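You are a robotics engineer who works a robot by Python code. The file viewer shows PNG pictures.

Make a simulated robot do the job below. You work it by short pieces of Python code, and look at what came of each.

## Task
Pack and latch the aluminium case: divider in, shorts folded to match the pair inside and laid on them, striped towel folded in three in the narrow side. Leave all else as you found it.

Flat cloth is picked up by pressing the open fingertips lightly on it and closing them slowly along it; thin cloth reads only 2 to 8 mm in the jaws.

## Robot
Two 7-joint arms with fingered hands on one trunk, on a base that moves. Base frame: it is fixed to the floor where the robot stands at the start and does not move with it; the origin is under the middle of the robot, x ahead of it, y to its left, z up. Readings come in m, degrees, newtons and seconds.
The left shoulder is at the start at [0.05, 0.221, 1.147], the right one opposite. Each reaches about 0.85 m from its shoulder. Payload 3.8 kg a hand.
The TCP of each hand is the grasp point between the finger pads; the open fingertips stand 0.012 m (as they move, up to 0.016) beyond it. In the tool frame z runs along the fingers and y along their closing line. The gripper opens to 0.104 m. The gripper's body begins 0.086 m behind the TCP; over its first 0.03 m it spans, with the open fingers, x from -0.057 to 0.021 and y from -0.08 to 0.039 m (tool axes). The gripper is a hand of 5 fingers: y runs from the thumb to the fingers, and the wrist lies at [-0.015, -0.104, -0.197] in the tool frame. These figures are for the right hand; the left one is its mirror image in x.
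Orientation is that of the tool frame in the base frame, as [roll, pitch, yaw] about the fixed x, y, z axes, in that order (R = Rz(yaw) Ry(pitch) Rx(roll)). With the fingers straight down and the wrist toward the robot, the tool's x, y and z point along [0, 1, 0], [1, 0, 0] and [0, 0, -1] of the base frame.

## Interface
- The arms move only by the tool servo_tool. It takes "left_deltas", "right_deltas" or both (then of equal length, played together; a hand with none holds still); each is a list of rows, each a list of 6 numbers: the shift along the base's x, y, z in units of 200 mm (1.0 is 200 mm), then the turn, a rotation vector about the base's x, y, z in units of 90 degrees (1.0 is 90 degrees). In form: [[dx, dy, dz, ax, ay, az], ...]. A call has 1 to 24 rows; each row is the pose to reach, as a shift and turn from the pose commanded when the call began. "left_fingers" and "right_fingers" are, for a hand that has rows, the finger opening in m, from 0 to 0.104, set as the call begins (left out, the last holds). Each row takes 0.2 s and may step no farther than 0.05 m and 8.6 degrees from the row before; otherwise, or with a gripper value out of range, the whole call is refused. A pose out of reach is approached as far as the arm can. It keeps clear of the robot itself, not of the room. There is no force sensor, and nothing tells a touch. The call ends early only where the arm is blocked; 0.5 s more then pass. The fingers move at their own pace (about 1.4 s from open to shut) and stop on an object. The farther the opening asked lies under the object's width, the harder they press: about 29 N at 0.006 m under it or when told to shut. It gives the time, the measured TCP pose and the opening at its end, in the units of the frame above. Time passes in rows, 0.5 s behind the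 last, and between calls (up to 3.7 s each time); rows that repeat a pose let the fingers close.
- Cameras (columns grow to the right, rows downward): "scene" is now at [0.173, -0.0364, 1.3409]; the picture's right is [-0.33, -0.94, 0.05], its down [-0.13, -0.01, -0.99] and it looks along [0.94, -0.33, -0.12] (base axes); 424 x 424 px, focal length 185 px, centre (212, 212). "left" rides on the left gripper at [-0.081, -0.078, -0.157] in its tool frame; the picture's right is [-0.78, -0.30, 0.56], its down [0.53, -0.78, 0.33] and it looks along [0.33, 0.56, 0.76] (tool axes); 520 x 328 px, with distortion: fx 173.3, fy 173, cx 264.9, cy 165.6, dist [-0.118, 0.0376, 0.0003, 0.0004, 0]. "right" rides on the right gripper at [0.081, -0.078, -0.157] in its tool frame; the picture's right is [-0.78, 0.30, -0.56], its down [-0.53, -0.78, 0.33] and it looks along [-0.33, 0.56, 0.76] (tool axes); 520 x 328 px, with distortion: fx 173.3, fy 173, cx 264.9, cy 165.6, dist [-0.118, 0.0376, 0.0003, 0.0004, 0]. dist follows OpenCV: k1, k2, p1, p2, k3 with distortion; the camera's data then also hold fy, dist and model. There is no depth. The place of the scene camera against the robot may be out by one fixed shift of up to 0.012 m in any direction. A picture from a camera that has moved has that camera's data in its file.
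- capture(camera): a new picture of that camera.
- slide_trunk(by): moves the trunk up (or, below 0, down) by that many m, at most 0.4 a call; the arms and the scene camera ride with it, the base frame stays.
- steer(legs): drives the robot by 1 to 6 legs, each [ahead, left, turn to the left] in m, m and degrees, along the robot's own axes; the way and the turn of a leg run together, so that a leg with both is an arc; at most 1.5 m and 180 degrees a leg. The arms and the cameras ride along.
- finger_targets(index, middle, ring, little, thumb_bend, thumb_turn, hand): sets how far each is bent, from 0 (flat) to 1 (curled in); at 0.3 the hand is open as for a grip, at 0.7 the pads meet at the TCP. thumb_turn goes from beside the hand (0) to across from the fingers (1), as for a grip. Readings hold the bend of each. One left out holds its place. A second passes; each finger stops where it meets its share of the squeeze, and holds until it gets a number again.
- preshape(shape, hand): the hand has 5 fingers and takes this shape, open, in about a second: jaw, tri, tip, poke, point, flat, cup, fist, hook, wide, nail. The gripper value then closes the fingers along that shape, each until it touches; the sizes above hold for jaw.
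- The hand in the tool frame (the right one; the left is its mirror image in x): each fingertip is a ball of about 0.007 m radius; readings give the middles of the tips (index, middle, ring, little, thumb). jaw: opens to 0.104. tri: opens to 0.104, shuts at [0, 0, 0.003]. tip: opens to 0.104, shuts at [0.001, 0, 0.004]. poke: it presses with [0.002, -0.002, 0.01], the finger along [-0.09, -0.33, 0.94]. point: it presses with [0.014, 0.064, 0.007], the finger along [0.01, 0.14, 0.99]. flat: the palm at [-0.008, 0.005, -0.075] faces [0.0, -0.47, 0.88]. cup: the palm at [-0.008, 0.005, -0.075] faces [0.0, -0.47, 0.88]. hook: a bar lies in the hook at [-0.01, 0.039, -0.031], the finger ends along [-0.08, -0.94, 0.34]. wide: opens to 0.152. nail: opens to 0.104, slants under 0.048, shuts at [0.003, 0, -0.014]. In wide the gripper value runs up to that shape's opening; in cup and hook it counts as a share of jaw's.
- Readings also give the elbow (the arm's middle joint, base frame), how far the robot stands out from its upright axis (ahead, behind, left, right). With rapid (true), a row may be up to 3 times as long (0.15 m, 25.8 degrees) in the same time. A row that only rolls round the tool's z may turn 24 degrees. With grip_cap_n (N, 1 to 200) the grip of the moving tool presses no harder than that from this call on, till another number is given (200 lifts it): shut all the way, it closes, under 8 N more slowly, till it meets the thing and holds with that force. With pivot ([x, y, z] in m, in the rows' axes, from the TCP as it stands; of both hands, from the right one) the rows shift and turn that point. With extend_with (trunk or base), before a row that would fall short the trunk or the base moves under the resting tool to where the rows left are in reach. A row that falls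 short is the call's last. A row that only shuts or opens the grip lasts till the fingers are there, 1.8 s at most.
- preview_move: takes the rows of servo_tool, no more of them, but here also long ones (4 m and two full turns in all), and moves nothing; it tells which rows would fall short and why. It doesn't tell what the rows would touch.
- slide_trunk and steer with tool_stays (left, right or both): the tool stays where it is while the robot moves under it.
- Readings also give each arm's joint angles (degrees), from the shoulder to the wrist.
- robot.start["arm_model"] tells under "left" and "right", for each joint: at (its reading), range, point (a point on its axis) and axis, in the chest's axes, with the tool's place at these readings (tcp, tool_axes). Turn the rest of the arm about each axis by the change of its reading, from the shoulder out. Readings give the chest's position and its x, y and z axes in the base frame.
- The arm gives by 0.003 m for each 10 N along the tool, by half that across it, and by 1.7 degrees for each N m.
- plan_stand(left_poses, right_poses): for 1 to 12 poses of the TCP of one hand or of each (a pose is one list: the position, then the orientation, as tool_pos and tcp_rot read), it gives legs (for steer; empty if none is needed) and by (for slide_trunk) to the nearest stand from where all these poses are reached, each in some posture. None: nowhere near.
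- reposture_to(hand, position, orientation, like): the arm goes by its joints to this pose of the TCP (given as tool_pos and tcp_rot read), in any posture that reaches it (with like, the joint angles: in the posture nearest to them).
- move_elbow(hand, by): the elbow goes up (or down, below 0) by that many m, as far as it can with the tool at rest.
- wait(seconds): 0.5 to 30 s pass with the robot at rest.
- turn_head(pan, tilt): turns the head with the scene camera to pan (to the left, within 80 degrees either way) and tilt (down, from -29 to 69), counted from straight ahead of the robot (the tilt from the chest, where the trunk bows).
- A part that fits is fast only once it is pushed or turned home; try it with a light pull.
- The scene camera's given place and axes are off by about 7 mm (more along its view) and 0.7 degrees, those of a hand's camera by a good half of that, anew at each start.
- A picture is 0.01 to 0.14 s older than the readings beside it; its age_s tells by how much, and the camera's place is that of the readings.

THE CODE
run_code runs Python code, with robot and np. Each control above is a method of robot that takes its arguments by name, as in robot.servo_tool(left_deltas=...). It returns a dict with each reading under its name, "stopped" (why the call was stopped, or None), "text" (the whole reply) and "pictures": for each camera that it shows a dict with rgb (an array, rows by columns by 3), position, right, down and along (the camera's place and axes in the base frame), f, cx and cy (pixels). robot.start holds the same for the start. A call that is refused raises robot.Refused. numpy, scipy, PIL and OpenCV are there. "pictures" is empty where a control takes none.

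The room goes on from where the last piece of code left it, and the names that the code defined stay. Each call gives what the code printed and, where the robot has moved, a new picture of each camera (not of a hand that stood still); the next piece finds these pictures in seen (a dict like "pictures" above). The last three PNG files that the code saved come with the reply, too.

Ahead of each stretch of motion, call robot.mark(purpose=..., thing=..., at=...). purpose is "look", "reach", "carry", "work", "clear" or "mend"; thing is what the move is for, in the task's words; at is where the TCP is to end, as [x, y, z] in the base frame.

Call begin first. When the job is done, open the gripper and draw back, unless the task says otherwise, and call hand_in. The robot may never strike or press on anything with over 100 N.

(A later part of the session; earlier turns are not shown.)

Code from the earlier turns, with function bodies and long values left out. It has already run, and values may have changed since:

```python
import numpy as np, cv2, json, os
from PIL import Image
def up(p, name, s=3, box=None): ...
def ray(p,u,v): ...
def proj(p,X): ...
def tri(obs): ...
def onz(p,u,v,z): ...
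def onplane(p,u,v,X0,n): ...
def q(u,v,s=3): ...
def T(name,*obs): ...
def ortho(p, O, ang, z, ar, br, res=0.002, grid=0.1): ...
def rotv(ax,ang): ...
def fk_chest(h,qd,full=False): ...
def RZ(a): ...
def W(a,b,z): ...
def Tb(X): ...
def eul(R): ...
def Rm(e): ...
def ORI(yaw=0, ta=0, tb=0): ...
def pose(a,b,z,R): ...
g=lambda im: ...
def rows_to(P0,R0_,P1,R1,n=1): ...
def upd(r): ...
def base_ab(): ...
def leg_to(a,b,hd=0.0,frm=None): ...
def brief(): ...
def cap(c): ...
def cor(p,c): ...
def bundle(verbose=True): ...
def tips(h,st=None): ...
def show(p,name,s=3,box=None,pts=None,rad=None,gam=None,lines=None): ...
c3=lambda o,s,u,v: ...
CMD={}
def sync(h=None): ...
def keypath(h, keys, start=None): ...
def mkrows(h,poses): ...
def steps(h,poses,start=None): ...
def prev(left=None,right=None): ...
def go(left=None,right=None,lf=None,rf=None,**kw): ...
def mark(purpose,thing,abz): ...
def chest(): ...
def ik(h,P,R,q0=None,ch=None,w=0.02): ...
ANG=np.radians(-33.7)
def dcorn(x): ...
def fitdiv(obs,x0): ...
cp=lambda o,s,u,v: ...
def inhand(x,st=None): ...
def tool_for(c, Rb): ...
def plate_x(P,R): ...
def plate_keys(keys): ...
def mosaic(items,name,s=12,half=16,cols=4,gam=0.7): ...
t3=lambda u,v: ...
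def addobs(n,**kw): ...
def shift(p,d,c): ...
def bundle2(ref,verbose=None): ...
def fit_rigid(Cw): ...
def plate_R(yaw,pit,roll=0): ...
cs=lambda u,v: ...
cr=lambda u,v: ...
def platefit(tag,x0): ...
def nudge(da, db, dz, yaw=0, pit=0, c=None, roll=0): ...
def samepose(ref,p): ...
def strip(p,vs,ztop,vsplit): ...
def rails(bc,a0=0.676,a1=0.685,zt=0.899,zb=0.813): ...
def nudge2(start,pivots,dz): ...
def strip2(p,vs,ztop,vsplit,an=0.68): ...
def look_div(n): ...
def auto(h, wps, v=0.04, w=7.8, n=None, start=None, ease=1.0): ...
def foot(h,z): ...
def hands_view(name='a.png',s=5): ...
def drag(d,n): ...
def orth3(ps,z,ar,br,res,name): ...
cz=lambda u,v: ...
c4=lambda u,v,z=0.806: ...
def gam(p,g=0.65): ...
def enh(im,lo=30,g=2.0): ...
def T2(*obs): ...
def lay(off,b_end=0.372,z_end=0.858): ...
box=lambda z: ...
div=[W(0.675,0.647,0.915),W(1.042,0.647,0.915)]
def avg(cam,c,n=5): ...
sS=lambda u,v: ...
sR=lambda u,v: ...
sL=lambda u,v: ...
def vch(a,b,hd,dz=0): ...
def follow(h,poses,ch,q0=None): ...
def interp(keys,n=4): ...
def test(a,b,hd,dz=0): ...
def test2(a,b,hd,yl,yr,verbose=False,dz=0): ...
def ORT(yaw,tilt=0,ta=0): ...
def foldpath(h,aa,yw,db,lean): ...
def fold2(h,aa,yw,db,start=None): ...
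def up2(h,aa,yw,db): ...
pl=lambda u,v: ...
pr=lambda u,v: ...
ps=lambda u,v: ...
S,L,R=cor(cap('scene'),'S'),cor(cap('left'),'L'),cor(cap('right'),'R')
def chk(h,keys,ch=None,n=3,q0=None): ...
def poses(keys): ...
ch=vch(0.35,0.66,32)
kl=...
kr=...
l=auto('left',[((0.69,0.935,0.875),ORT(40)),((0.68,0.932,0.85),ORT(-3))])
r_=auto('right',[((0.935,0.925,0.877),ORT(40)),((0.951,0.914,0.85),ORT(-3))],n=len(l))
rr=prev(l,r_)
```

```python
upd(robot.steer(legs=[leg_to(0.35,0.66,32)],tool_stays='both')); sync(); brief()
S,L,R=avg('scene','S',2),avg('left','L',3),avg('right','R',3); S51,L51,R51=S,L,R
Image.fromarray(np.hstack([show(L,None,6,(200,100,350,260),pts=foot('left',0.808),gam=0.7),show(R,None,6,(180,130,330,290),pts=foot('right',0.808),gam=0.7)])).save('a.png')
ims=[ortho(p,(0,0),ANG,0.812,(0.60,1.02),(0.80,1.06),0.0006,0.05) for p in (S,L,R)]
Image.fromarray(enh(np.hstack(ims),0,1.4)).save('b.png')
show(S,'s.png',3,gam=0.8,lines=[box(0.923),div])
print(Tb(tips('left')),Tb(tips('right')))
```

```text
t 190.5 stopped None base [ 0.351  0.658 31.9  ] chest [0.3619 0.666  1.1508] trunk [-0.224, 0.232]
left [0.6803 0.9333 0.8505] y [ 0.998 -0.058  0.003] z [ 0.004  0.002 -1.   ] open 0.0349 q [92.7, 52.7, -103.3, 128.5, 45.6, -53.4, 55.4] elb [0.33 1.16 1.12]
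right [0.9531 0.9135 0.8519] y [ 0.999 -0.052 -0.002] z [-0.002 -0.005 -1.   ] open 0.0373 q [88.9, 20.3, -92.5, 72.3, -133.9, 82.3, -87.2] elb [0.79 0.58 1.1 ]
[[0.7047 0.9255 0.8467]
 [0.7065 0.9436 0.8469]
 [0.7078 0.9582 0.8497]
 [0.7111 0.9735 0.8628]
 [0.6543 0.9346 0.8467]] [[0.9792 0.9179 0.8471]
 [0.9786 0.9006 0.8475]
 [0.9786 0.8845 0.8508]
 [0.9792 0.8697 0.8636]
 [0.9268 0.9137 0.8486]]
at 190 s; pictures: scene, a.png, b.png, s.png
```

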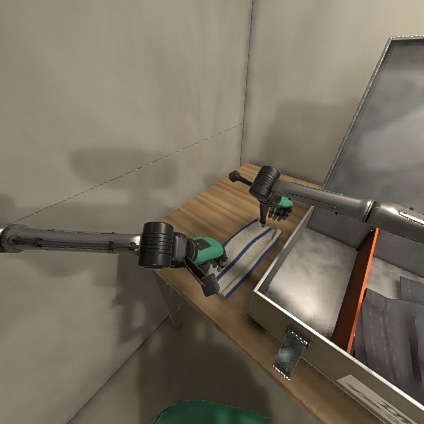

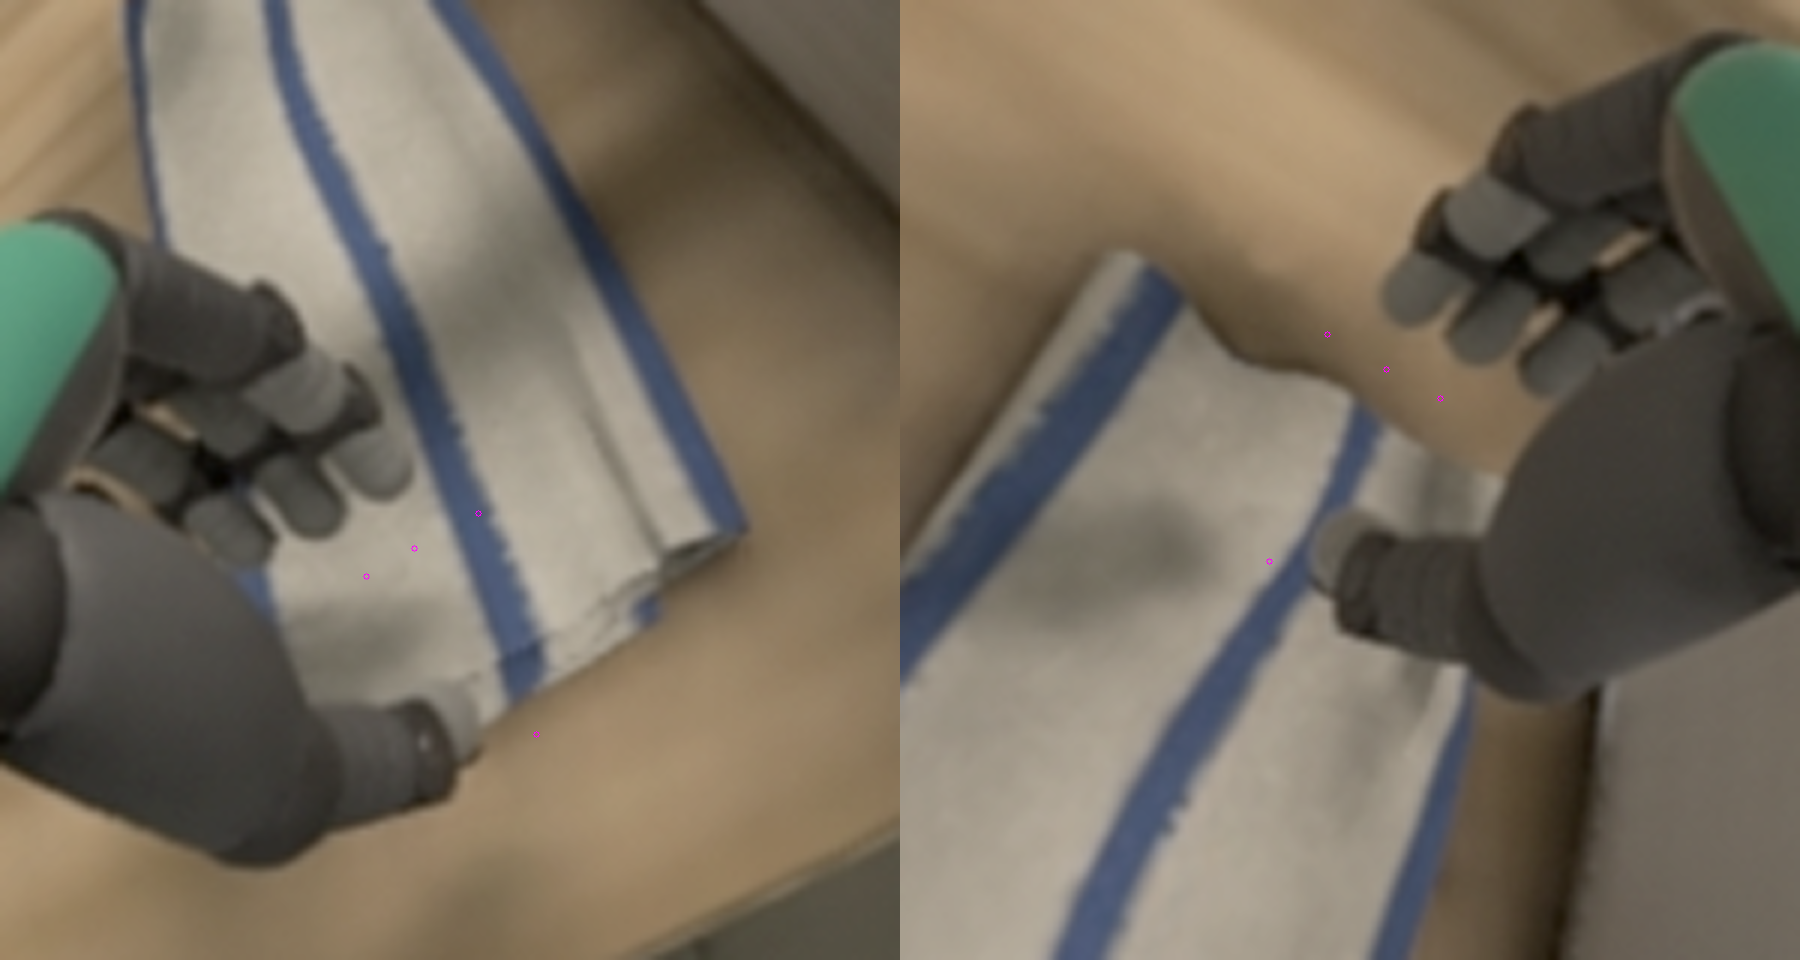

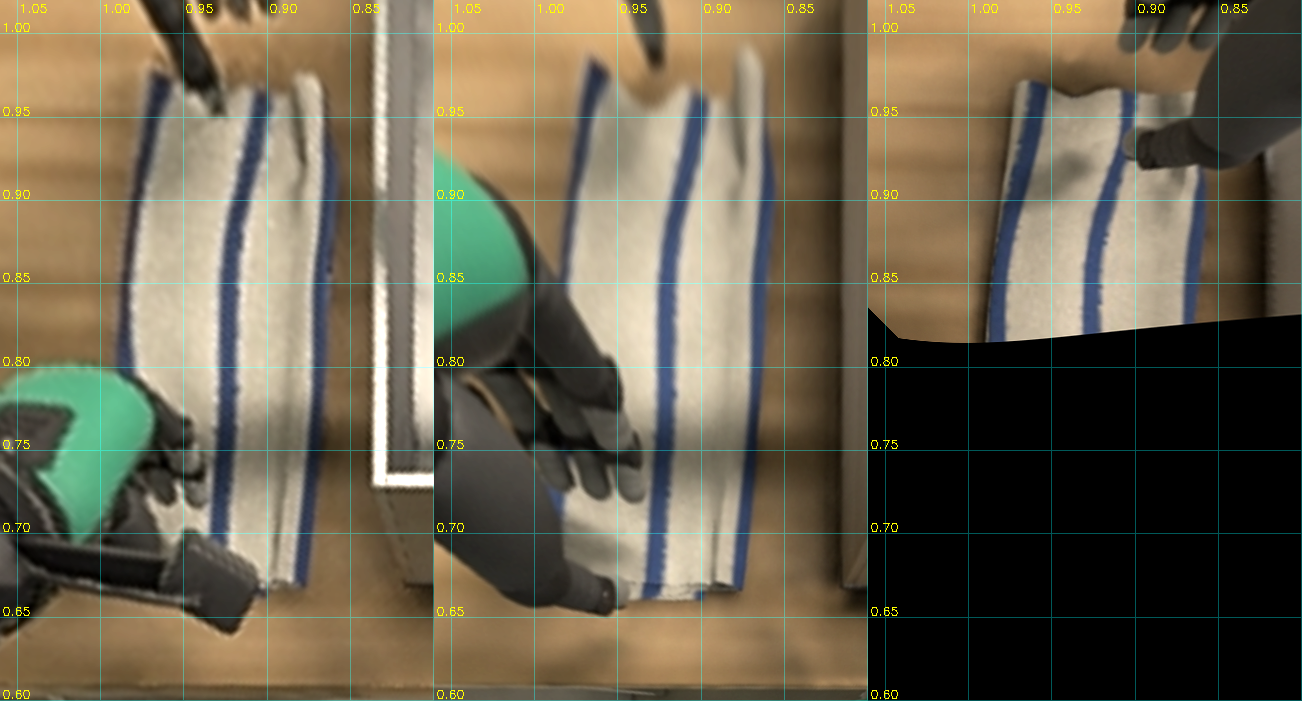

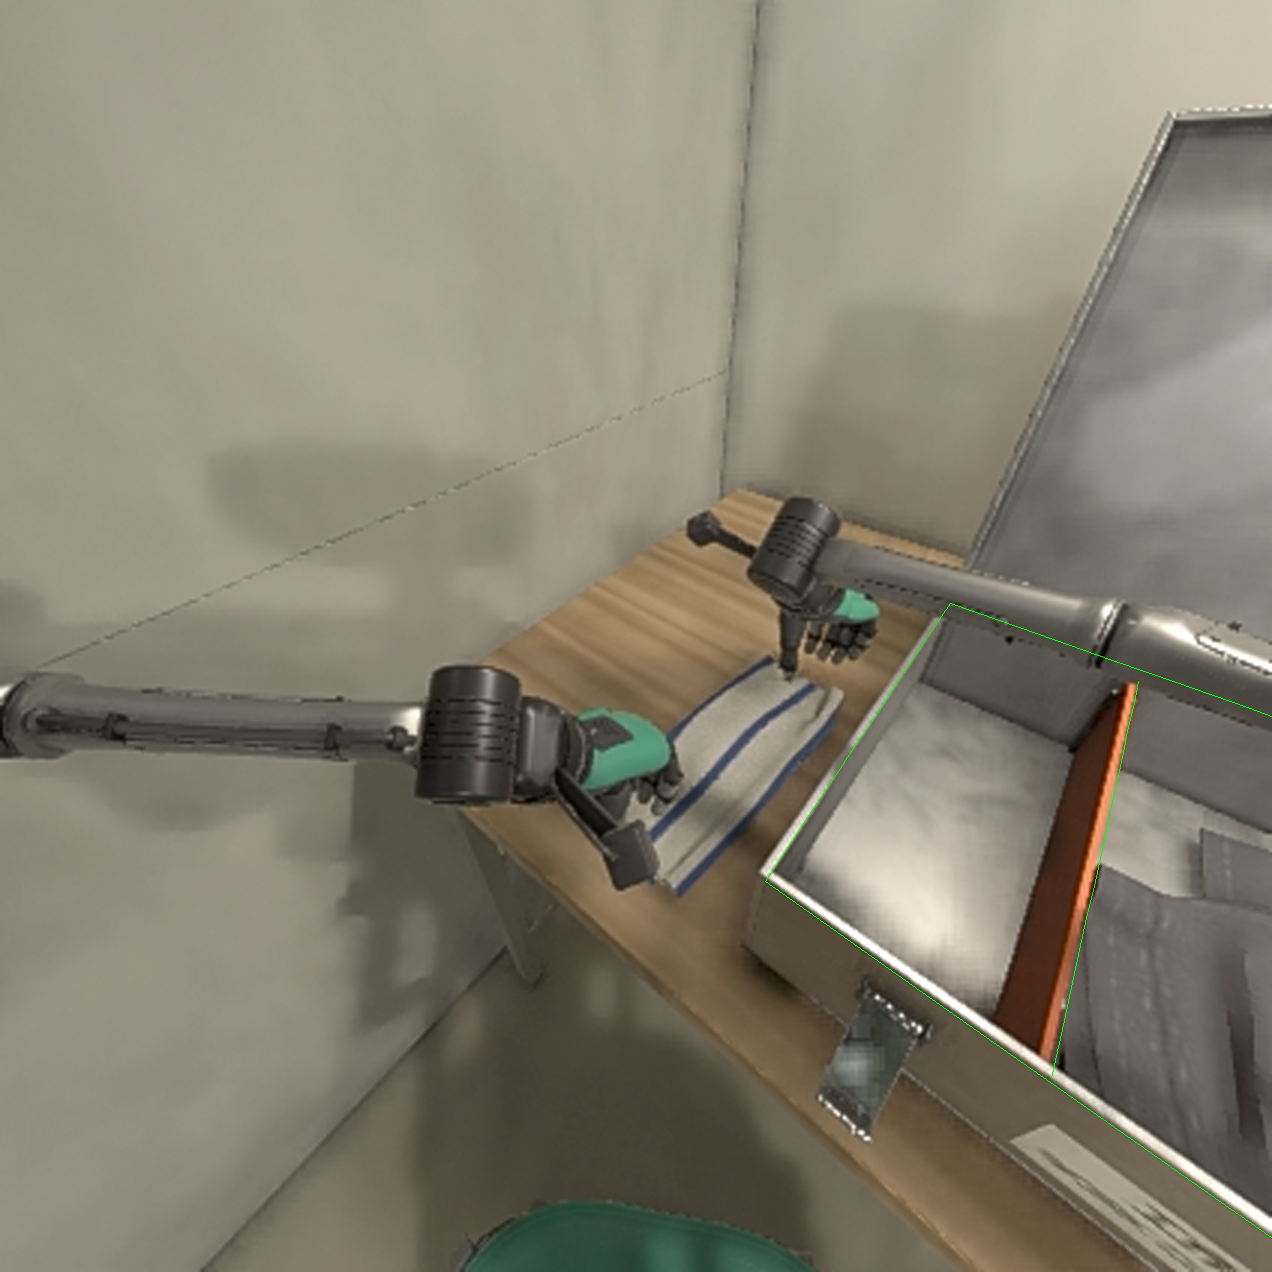

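```python
l=keypath('left',[(2,(0.679,0.932,0.824),ORT(-3,-3.5)),(4,(0.679,0.932,0.8095),None)])
r_=keypath('right',[(2,(0.947,0.915,0.824),ORT(-3,3.5)),(4,(0.947,0.915,0.8085),None)])
r=go(l,r_); print(Tb(tips('left')),Tb(tips('right')))
hands_view();
```

```text
left err mm [ 1.2 -0.5  4.2] deg [ 0.   0.  -0.1] open 0.0359
right err mm [1.  1.4 4.9] deg [ 0.2 -0.7 -0.1] open 0.0374
[[0.7048 0.9238 0.8113]
 [0.7065 0.9419 0.8116]
 [0.7075 0.9565 0.8144]
 [0.7101 0.9719 0.8275]
 [0.6548 0.934  0.8098]] [[0.9727 0.921  0.808 ]
 [0.9719 0.9045 0.809 ]
 [0.9733 0.8874 0.8108]
 [0.9745 0.8725 0.8234]
 [0.9216 0.9168 0.8113]]
at 192 s; pictures: scene, right, left, a.png
```

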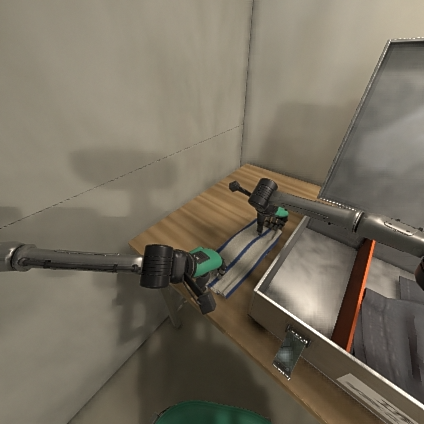

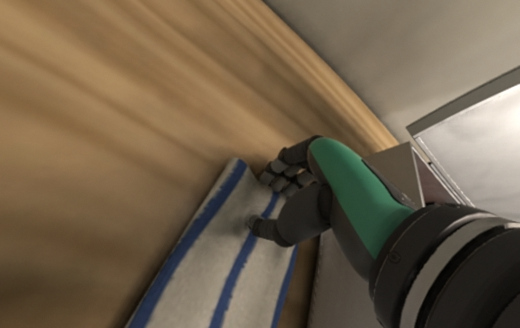

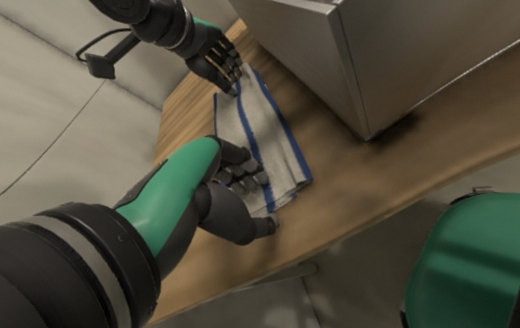

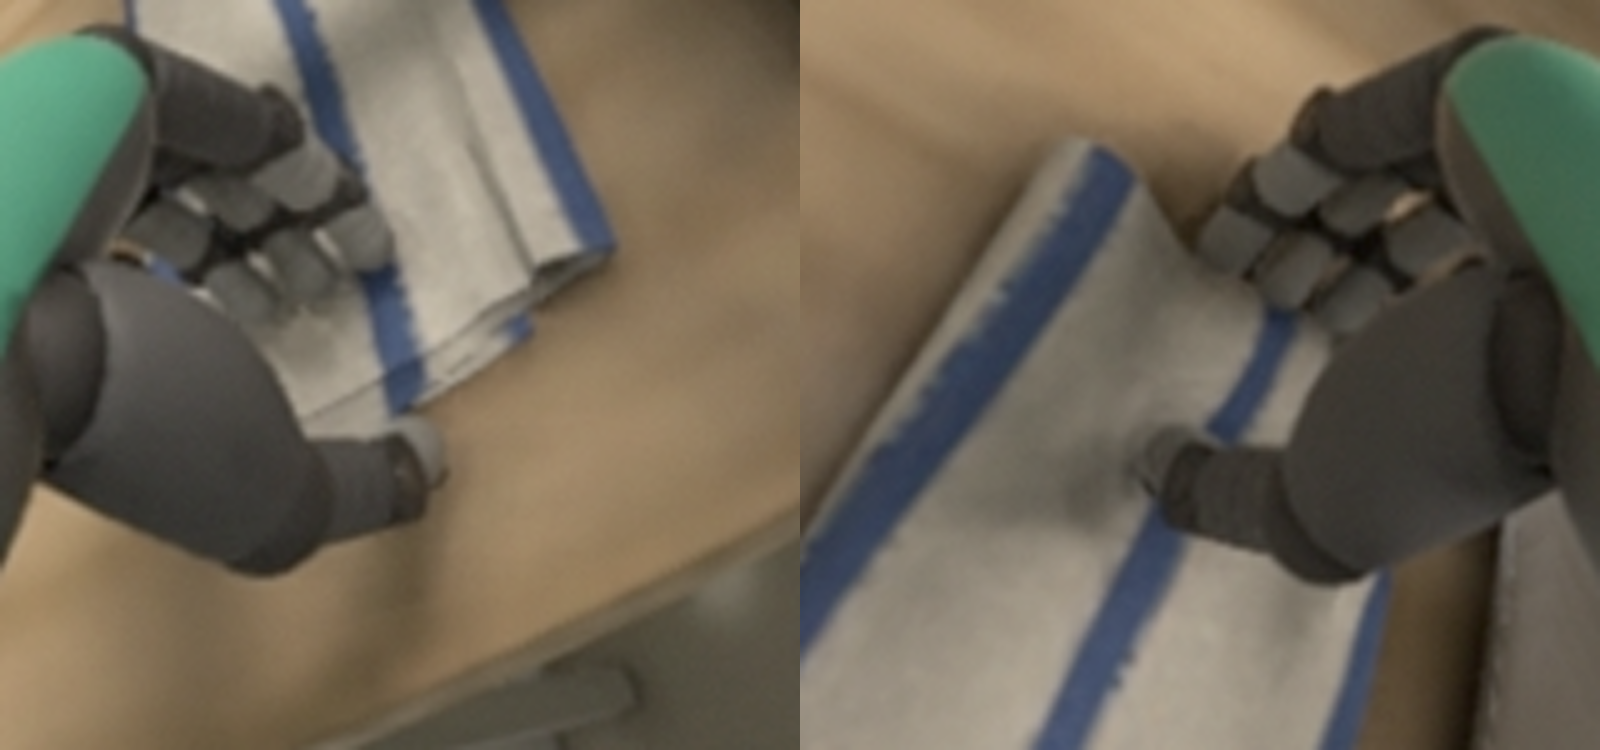

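```python
l=keypath('left',[(1,(0.679,0.932,0.8095),ORT(-3,-6.5))])
r_=keypath('right',[(1,(0.947,0.915,0.809),ORT(-3,4.5))])
r=go(l,r_); print(np.round(Tb(tips('left'))[:,2],4),np.round(Tb(tips('right'))[:,2],4))
l=keypath('left',[(4,(0.693,0.931,0.810),None),(6,(0.694,0.931,0.8115),None)])
r_=keypath('right',[(4,(0.934,0.916,0.8098),None),(6,(0.933,0.916,0.8112),None)])
r=go(l,r_,lf=0,rf=0,grip_cap_n=7.8); print(Tb(tips('left')),Tb(tips('right')))
hands_view();
```

```text
left err mm [-0.3 -0.8  4.6] deg [-0.1  0.4  0.1] open 0.0367
right err mm [0.6 2.2 5.9] deg [ 0.1 -0.6  0.1] open 0.038
[0.8129 0.8131 0.8159 0.8291 0.8087] [0.8089 0.81   0.8118 0.8244 0.8133]
left err mm [-1.1 -2.   3.2] deg [0.1 0.1 0. ] open 0.0
right err mm [ 0.4 -0.8  3.5] deg [-0.  -0.1  0. ] open 0.0001
[[0.6947 0.922  0.8113]
 [0.6964 0.9396 0.8098]
 [0.6941 0.9573 0.8149]
 [0.6956 0.9714 0.8275]
 [0.6804 0.9297 0.8102]] [[0.9407 0.9221 0.8089]
 [0.936  0.9043 0.8092]
 [0.9327 0.8868 0.8142]
 [0.9341 0.8724 0.826 ]
 [0.9204 0.916  0.8102]]
at 195 s; pictures: scene, right, left, a.png
```

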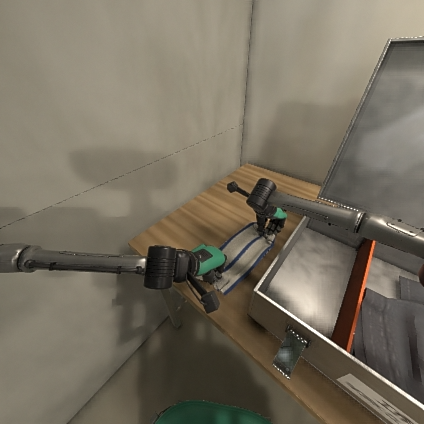

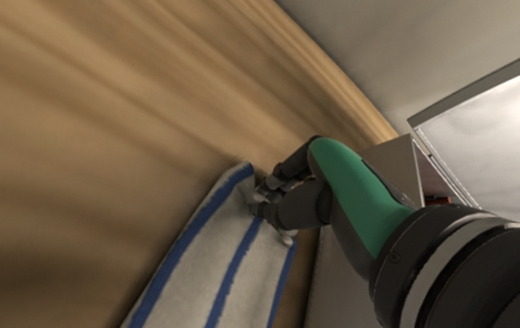

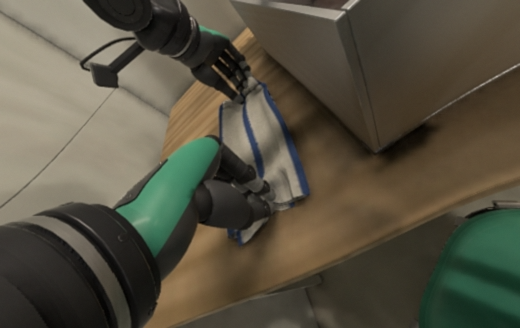

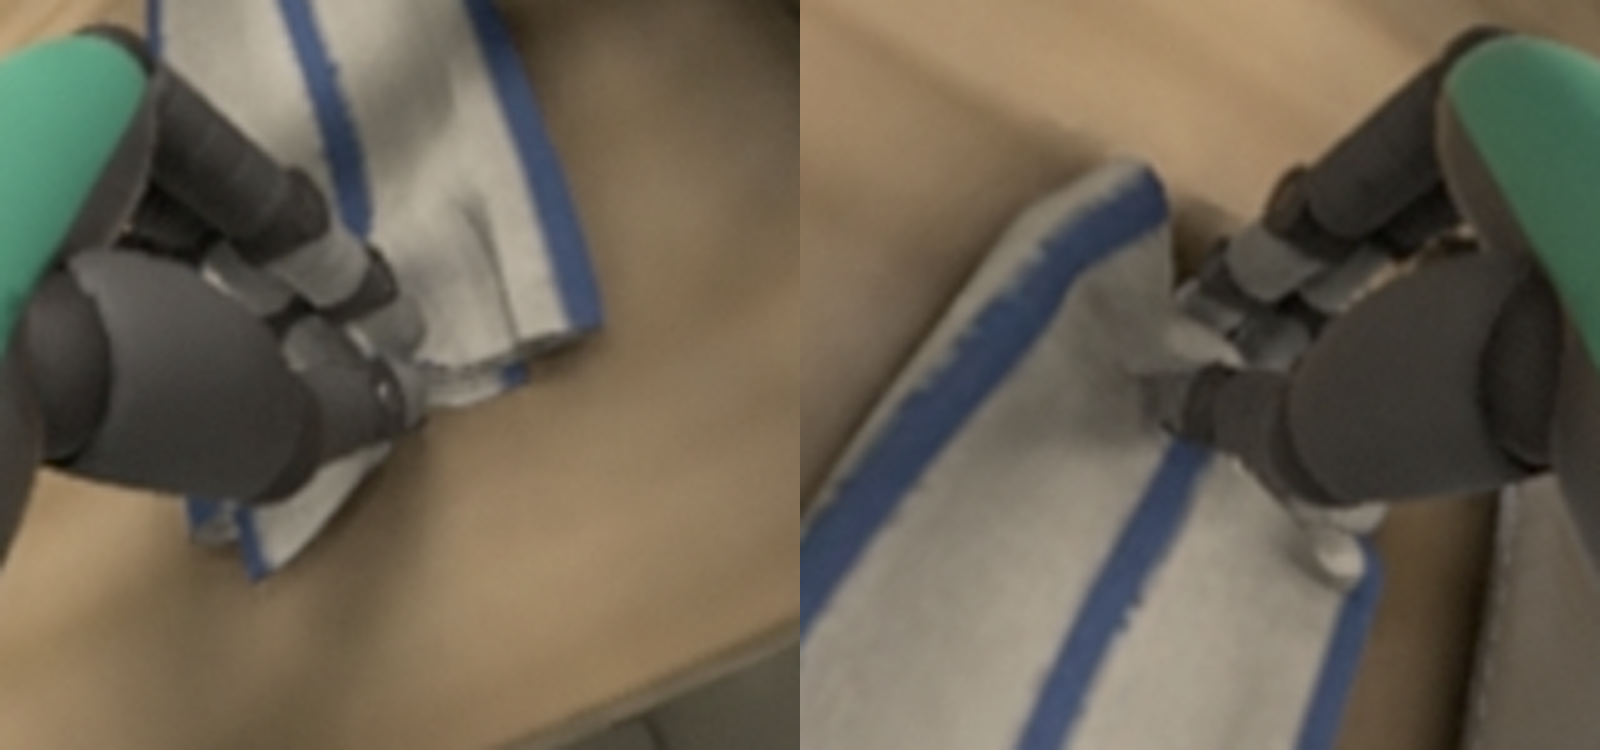

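```python
mark('carry','striped towel',(0.976,0.728,0.835))
l=keypath('left',[(2,(0.695,0.931,0.817),None),(6,(0.696,0.931,0.855),ORT(-3,-2))])
r_=keypath('right',[(2,(0.932,0.916,0.817),None),(6,(0.931,0.916,0.855),ORT(-3,1))])
r=go(l,r_,lf=0,rf=0,grip_cap_n=16); print(Tb(tips('left')),Tb(tips('right')))
S,L,R=avg('scene','S',3),avg('left','L',3),avg('right','R',3)
Image.fromarray(np.hstack([show(L,None,5,(190,50,350,260),gam=0.7),show(R,None,5,(120,118,330,328),gam=0.7)])).save('a.png')
show(S,'s.png',9,(180,180,320,320),gam=0.7)
```

```text
left err mm [-0.1 -0.8 -1. ] deg [ 0.3 -0.2  0.1] open 0.0
right err mm [-0.3 -0.7  0.6] deg [ 0.2 -0.   0.1] open 0.0001
[[0.697  0.9249 0.8505]
 [0.6982 0.9423 0.8489]
 [0.6971 0.9585 0.8543]
 [0.699  0.9735 0.8661]
 [0.6858 0.9333 0.8496]] [[0.9384 0.9241 0.8513]
 [0.9336 0.9044 0.8503]
 [0.93   0.8869 0.8551]
 [0.9308 0.8725 0.8669]
 [0.9235 0.9161 0.8524]]
at 197 s; pictures: scene, right, left, a.png, s.png
```

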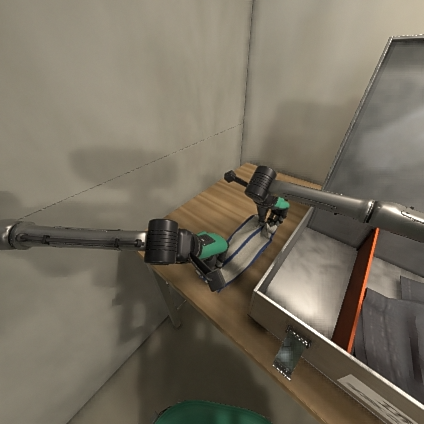

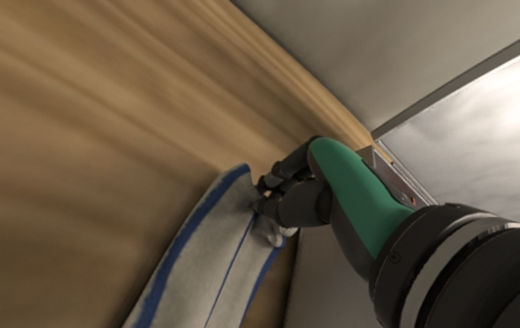

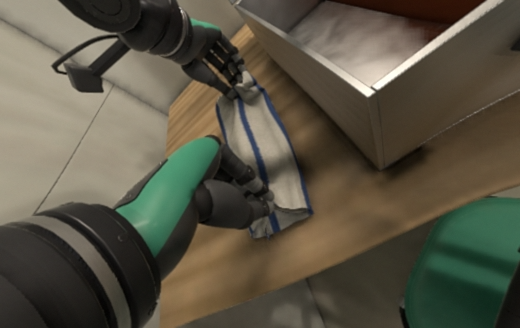

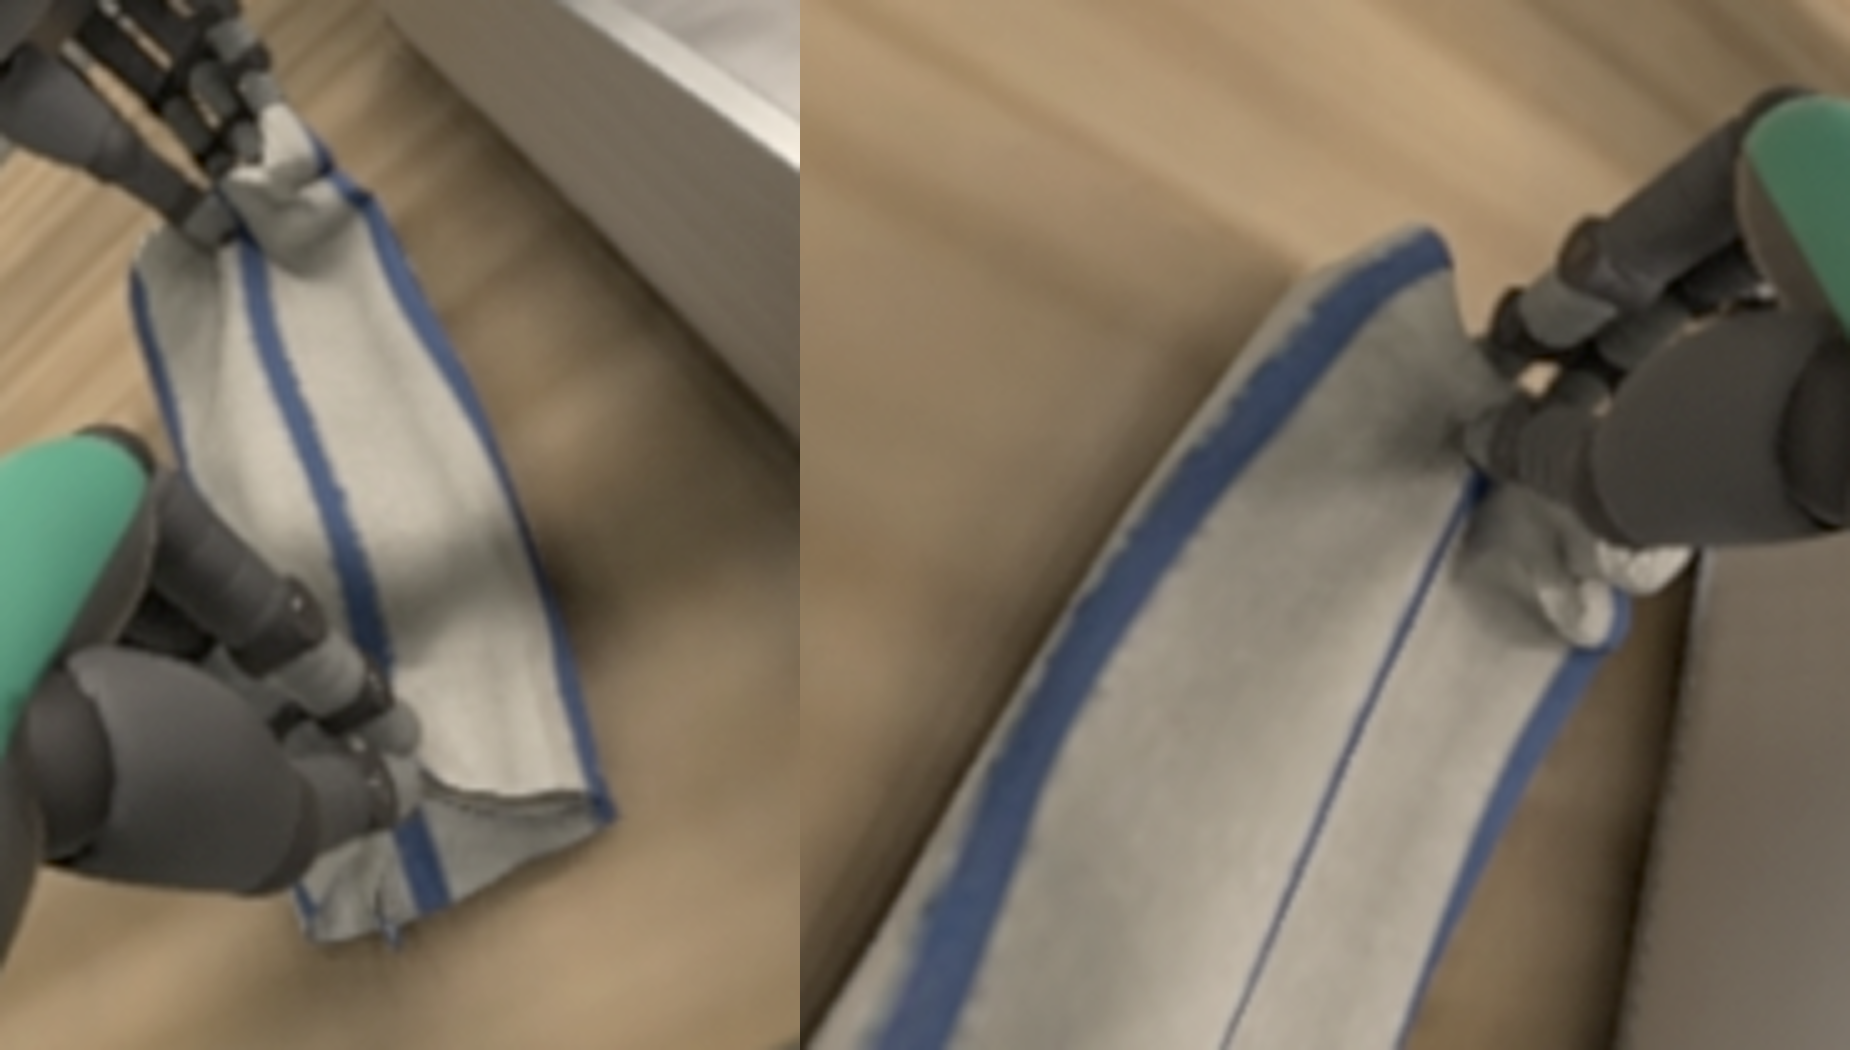

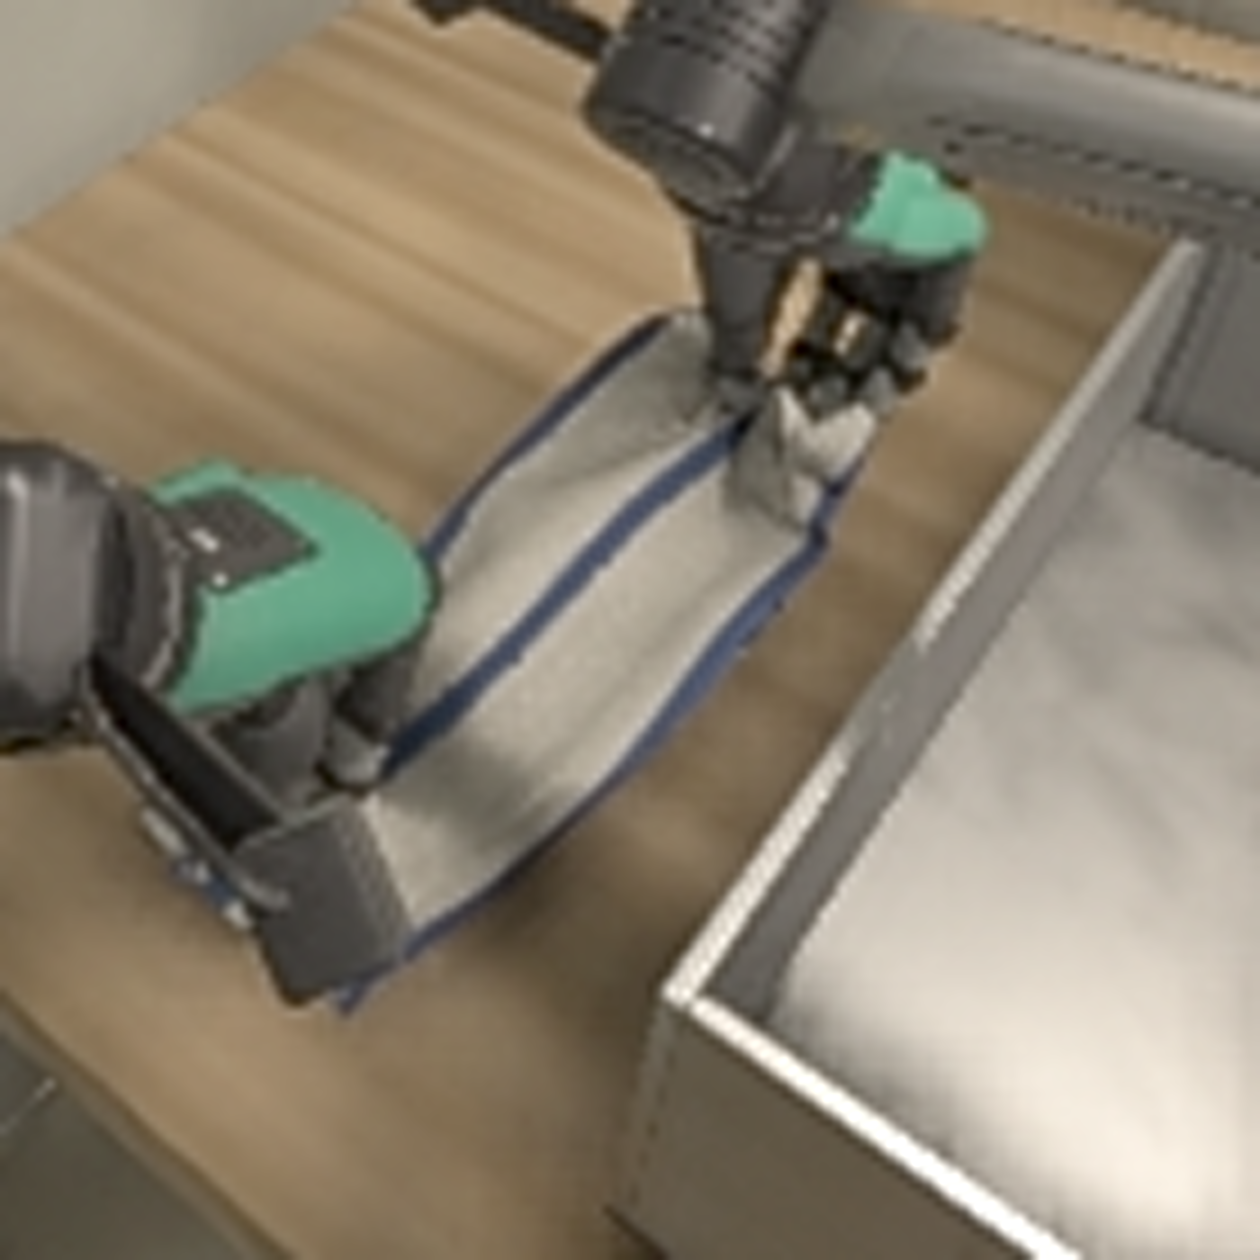

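```python
mark('mend','striped towel',(0.69,0.932,0.822))
l=keypath('left',[(4,(0.684,0.932,0.826),ORT(-3,-3))])
r_=keypath('right',[(4,(0.912,0.916,0.882),None)])
r=go(l,r_)
l=keypath('left',[(2,(0.684,0.932,0.828),None),(5,(0.688,0.932,0.836),None)])
r=go(l,None,lf=0.058); print(Tb(tips('left')))
S,L,R=avg('scene','S',3),avg('left','L',3),avg('right','R',3)
Image.fromarray(np.hstack([show(L,None,5,(190,40,350,260),pts=foot('left',0.806),gam=0.7),show(R,None,5,(120,108,330,328),gam=0.7)])).save('a.png')
show(S,'s.png',9,(180,180,320,320),gam=0.7)
```

```text
left err mm [0.9 0.7 0.3] deg [0.3 0.1 0.1] open 0.0
right err mm [-0.   0.1 -0.9] deg [ 0.2 -0.   0.1] open 0.0001
left err mm [-0.3 -0.6  0. ] deg [0.3 0.1 0.1] open 0.0584
[[0.7231 0.9237 0.8337]
 [0.7243 0.9397 0.833 ]
 [0.7248 0.9567 0.838 ]
 [0.727  0.9706 0.8507]
 [0.6512 0.934  0.8307]]
at 200 s; pictures: scene, right, left, a.png, s.png
```

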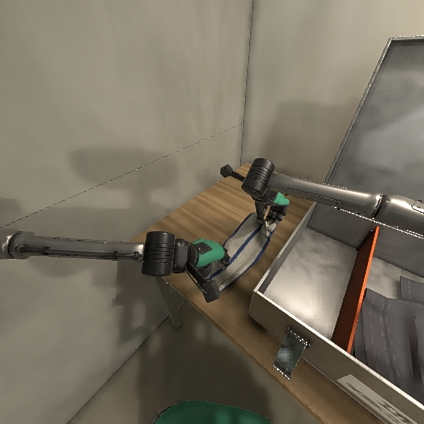

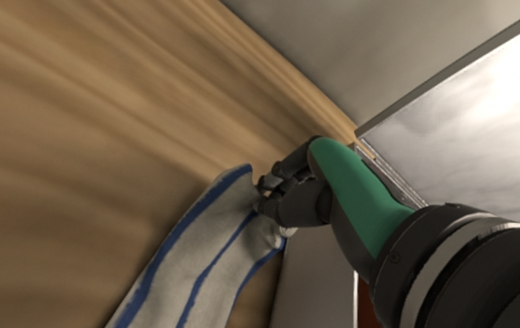

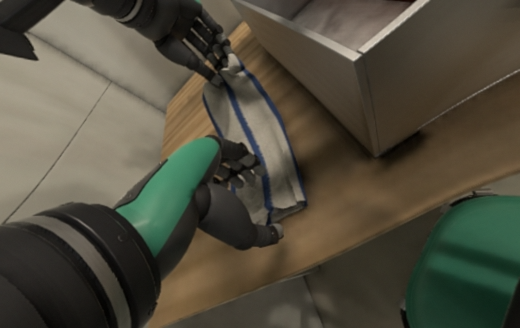

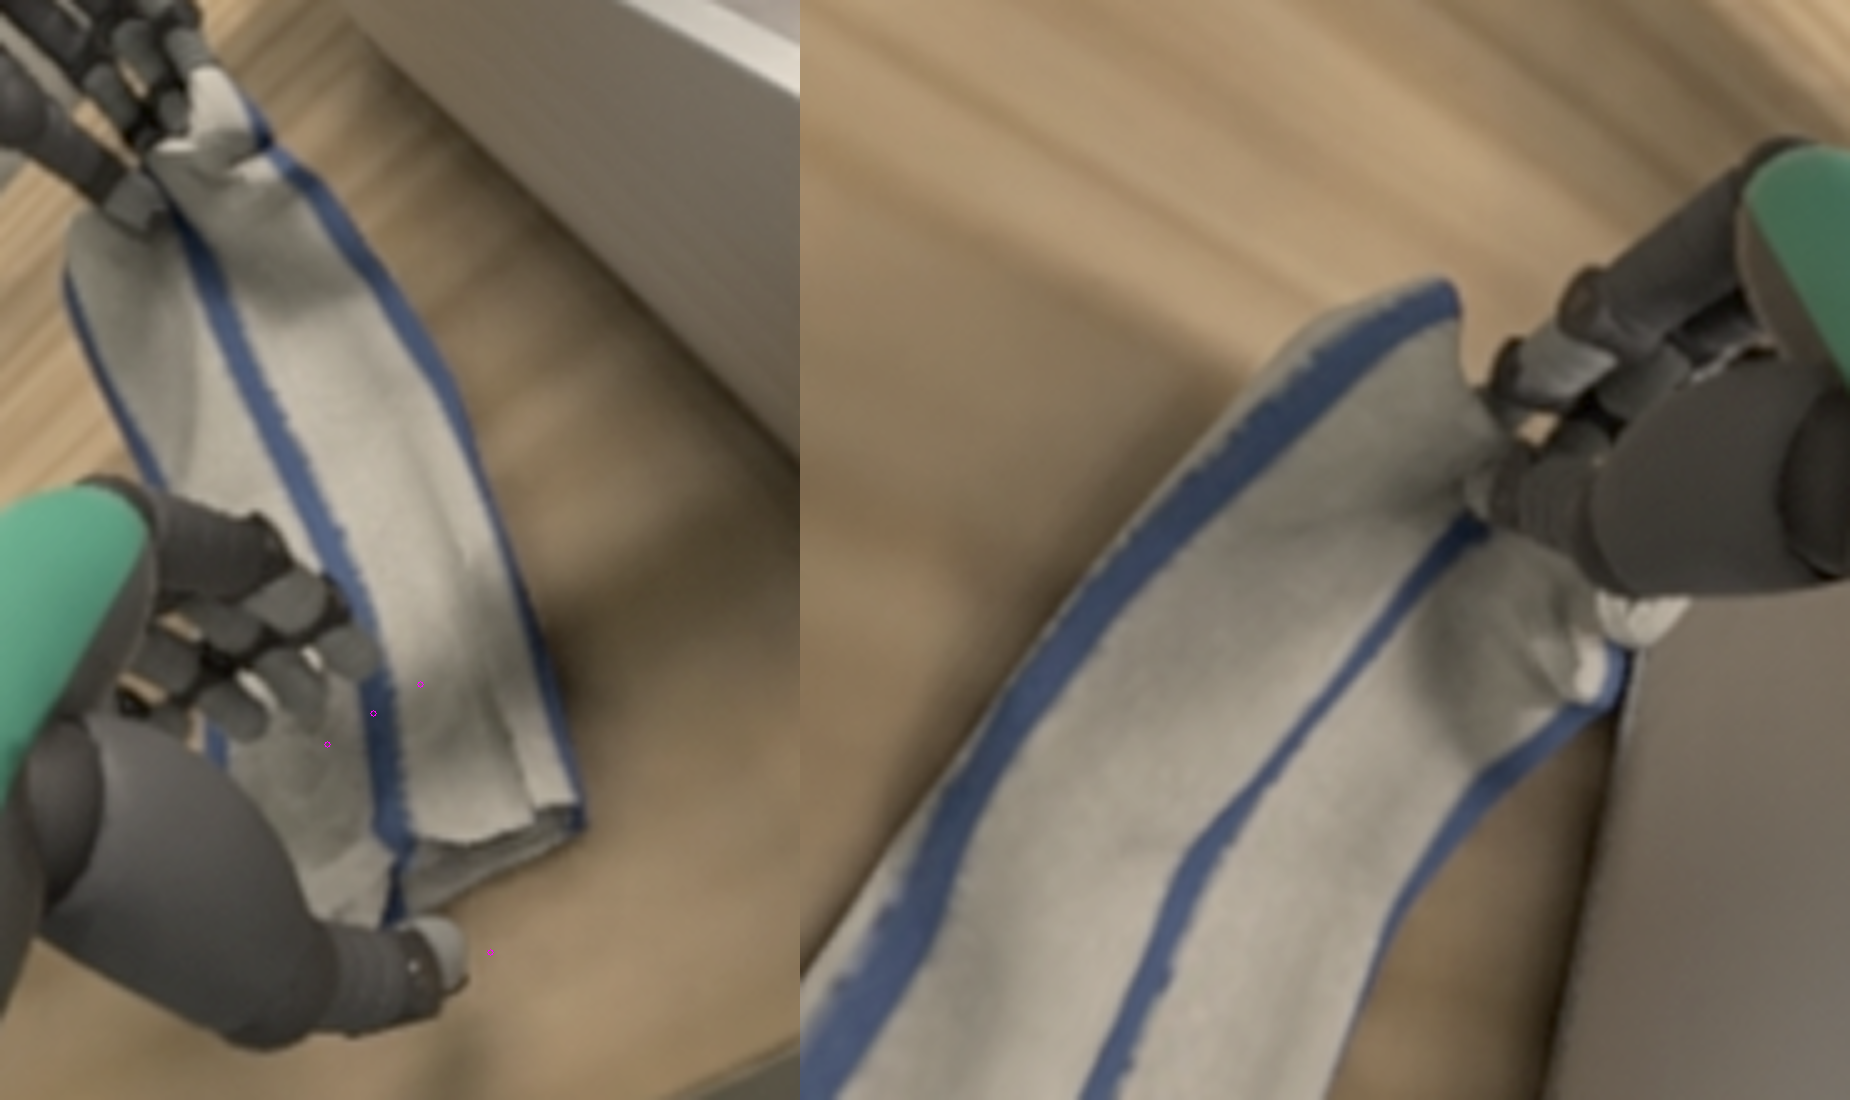

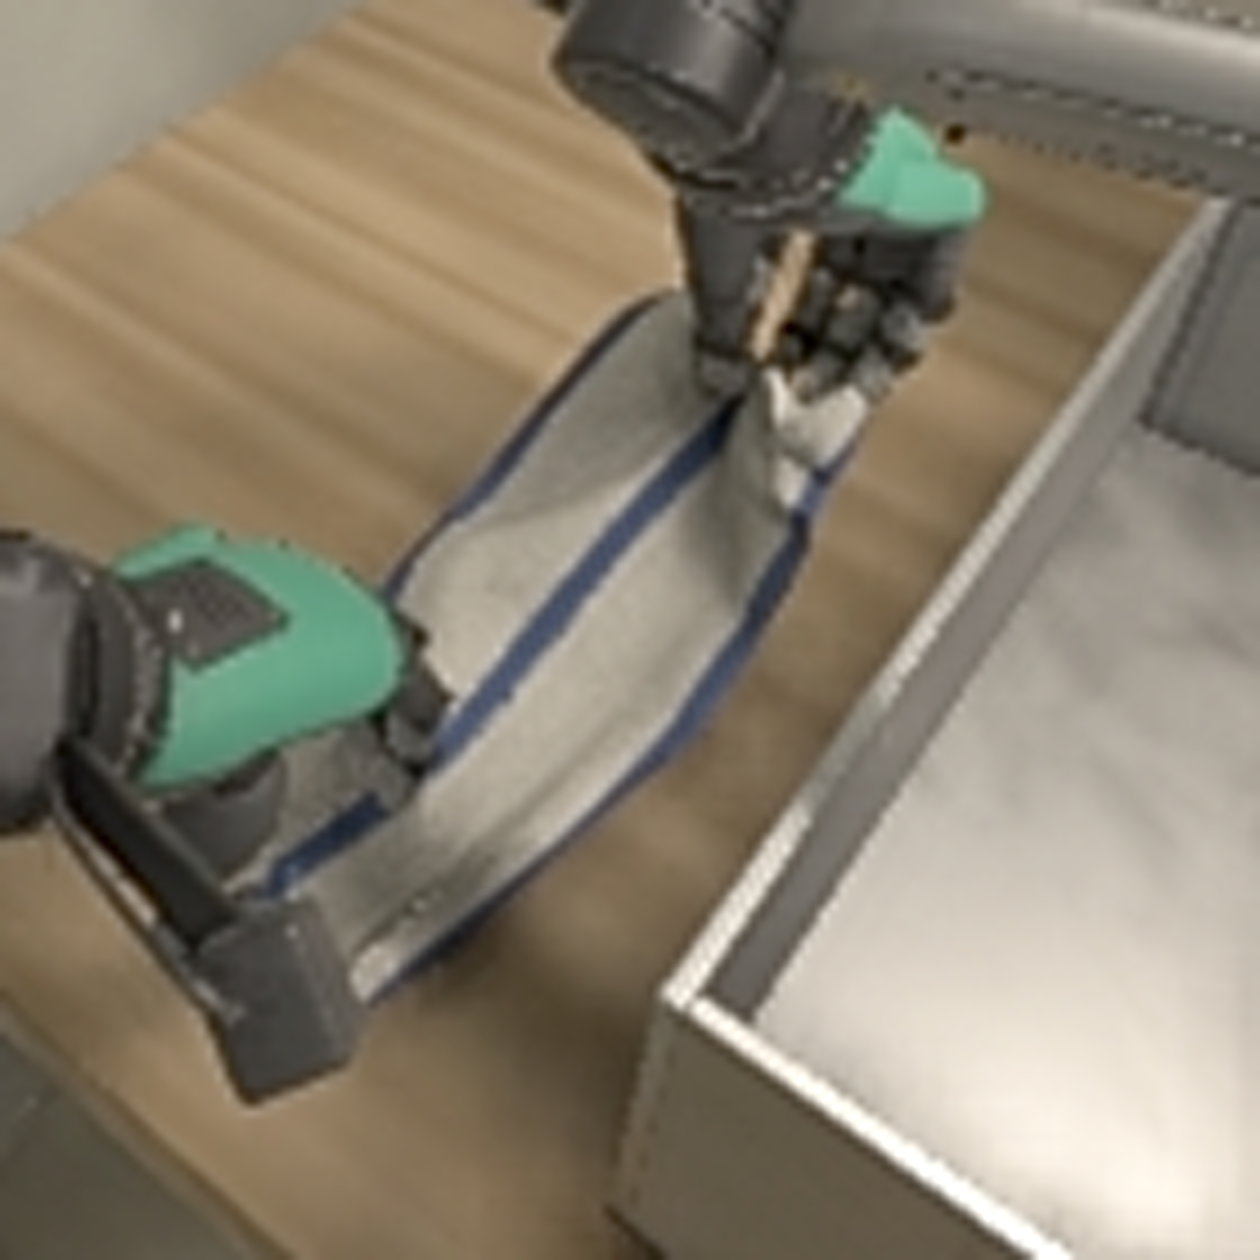

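```python
L=avg('left','L',8)
Image.fromarray(enh(show(L,None,14,(230,165,325,250)),20,2.0)).save('a.png')
ims=[ortho(p,(0,0),ANG,0.808,(0.60,0.80),(0.82,1.04),0.0003,0.05) for p in (L51,L)]
Image.fromarray(enh(np.hstack(ims),10,1.8)).save('b.png')
```

```text
at 200 s; pictures: a.png, b.png
```

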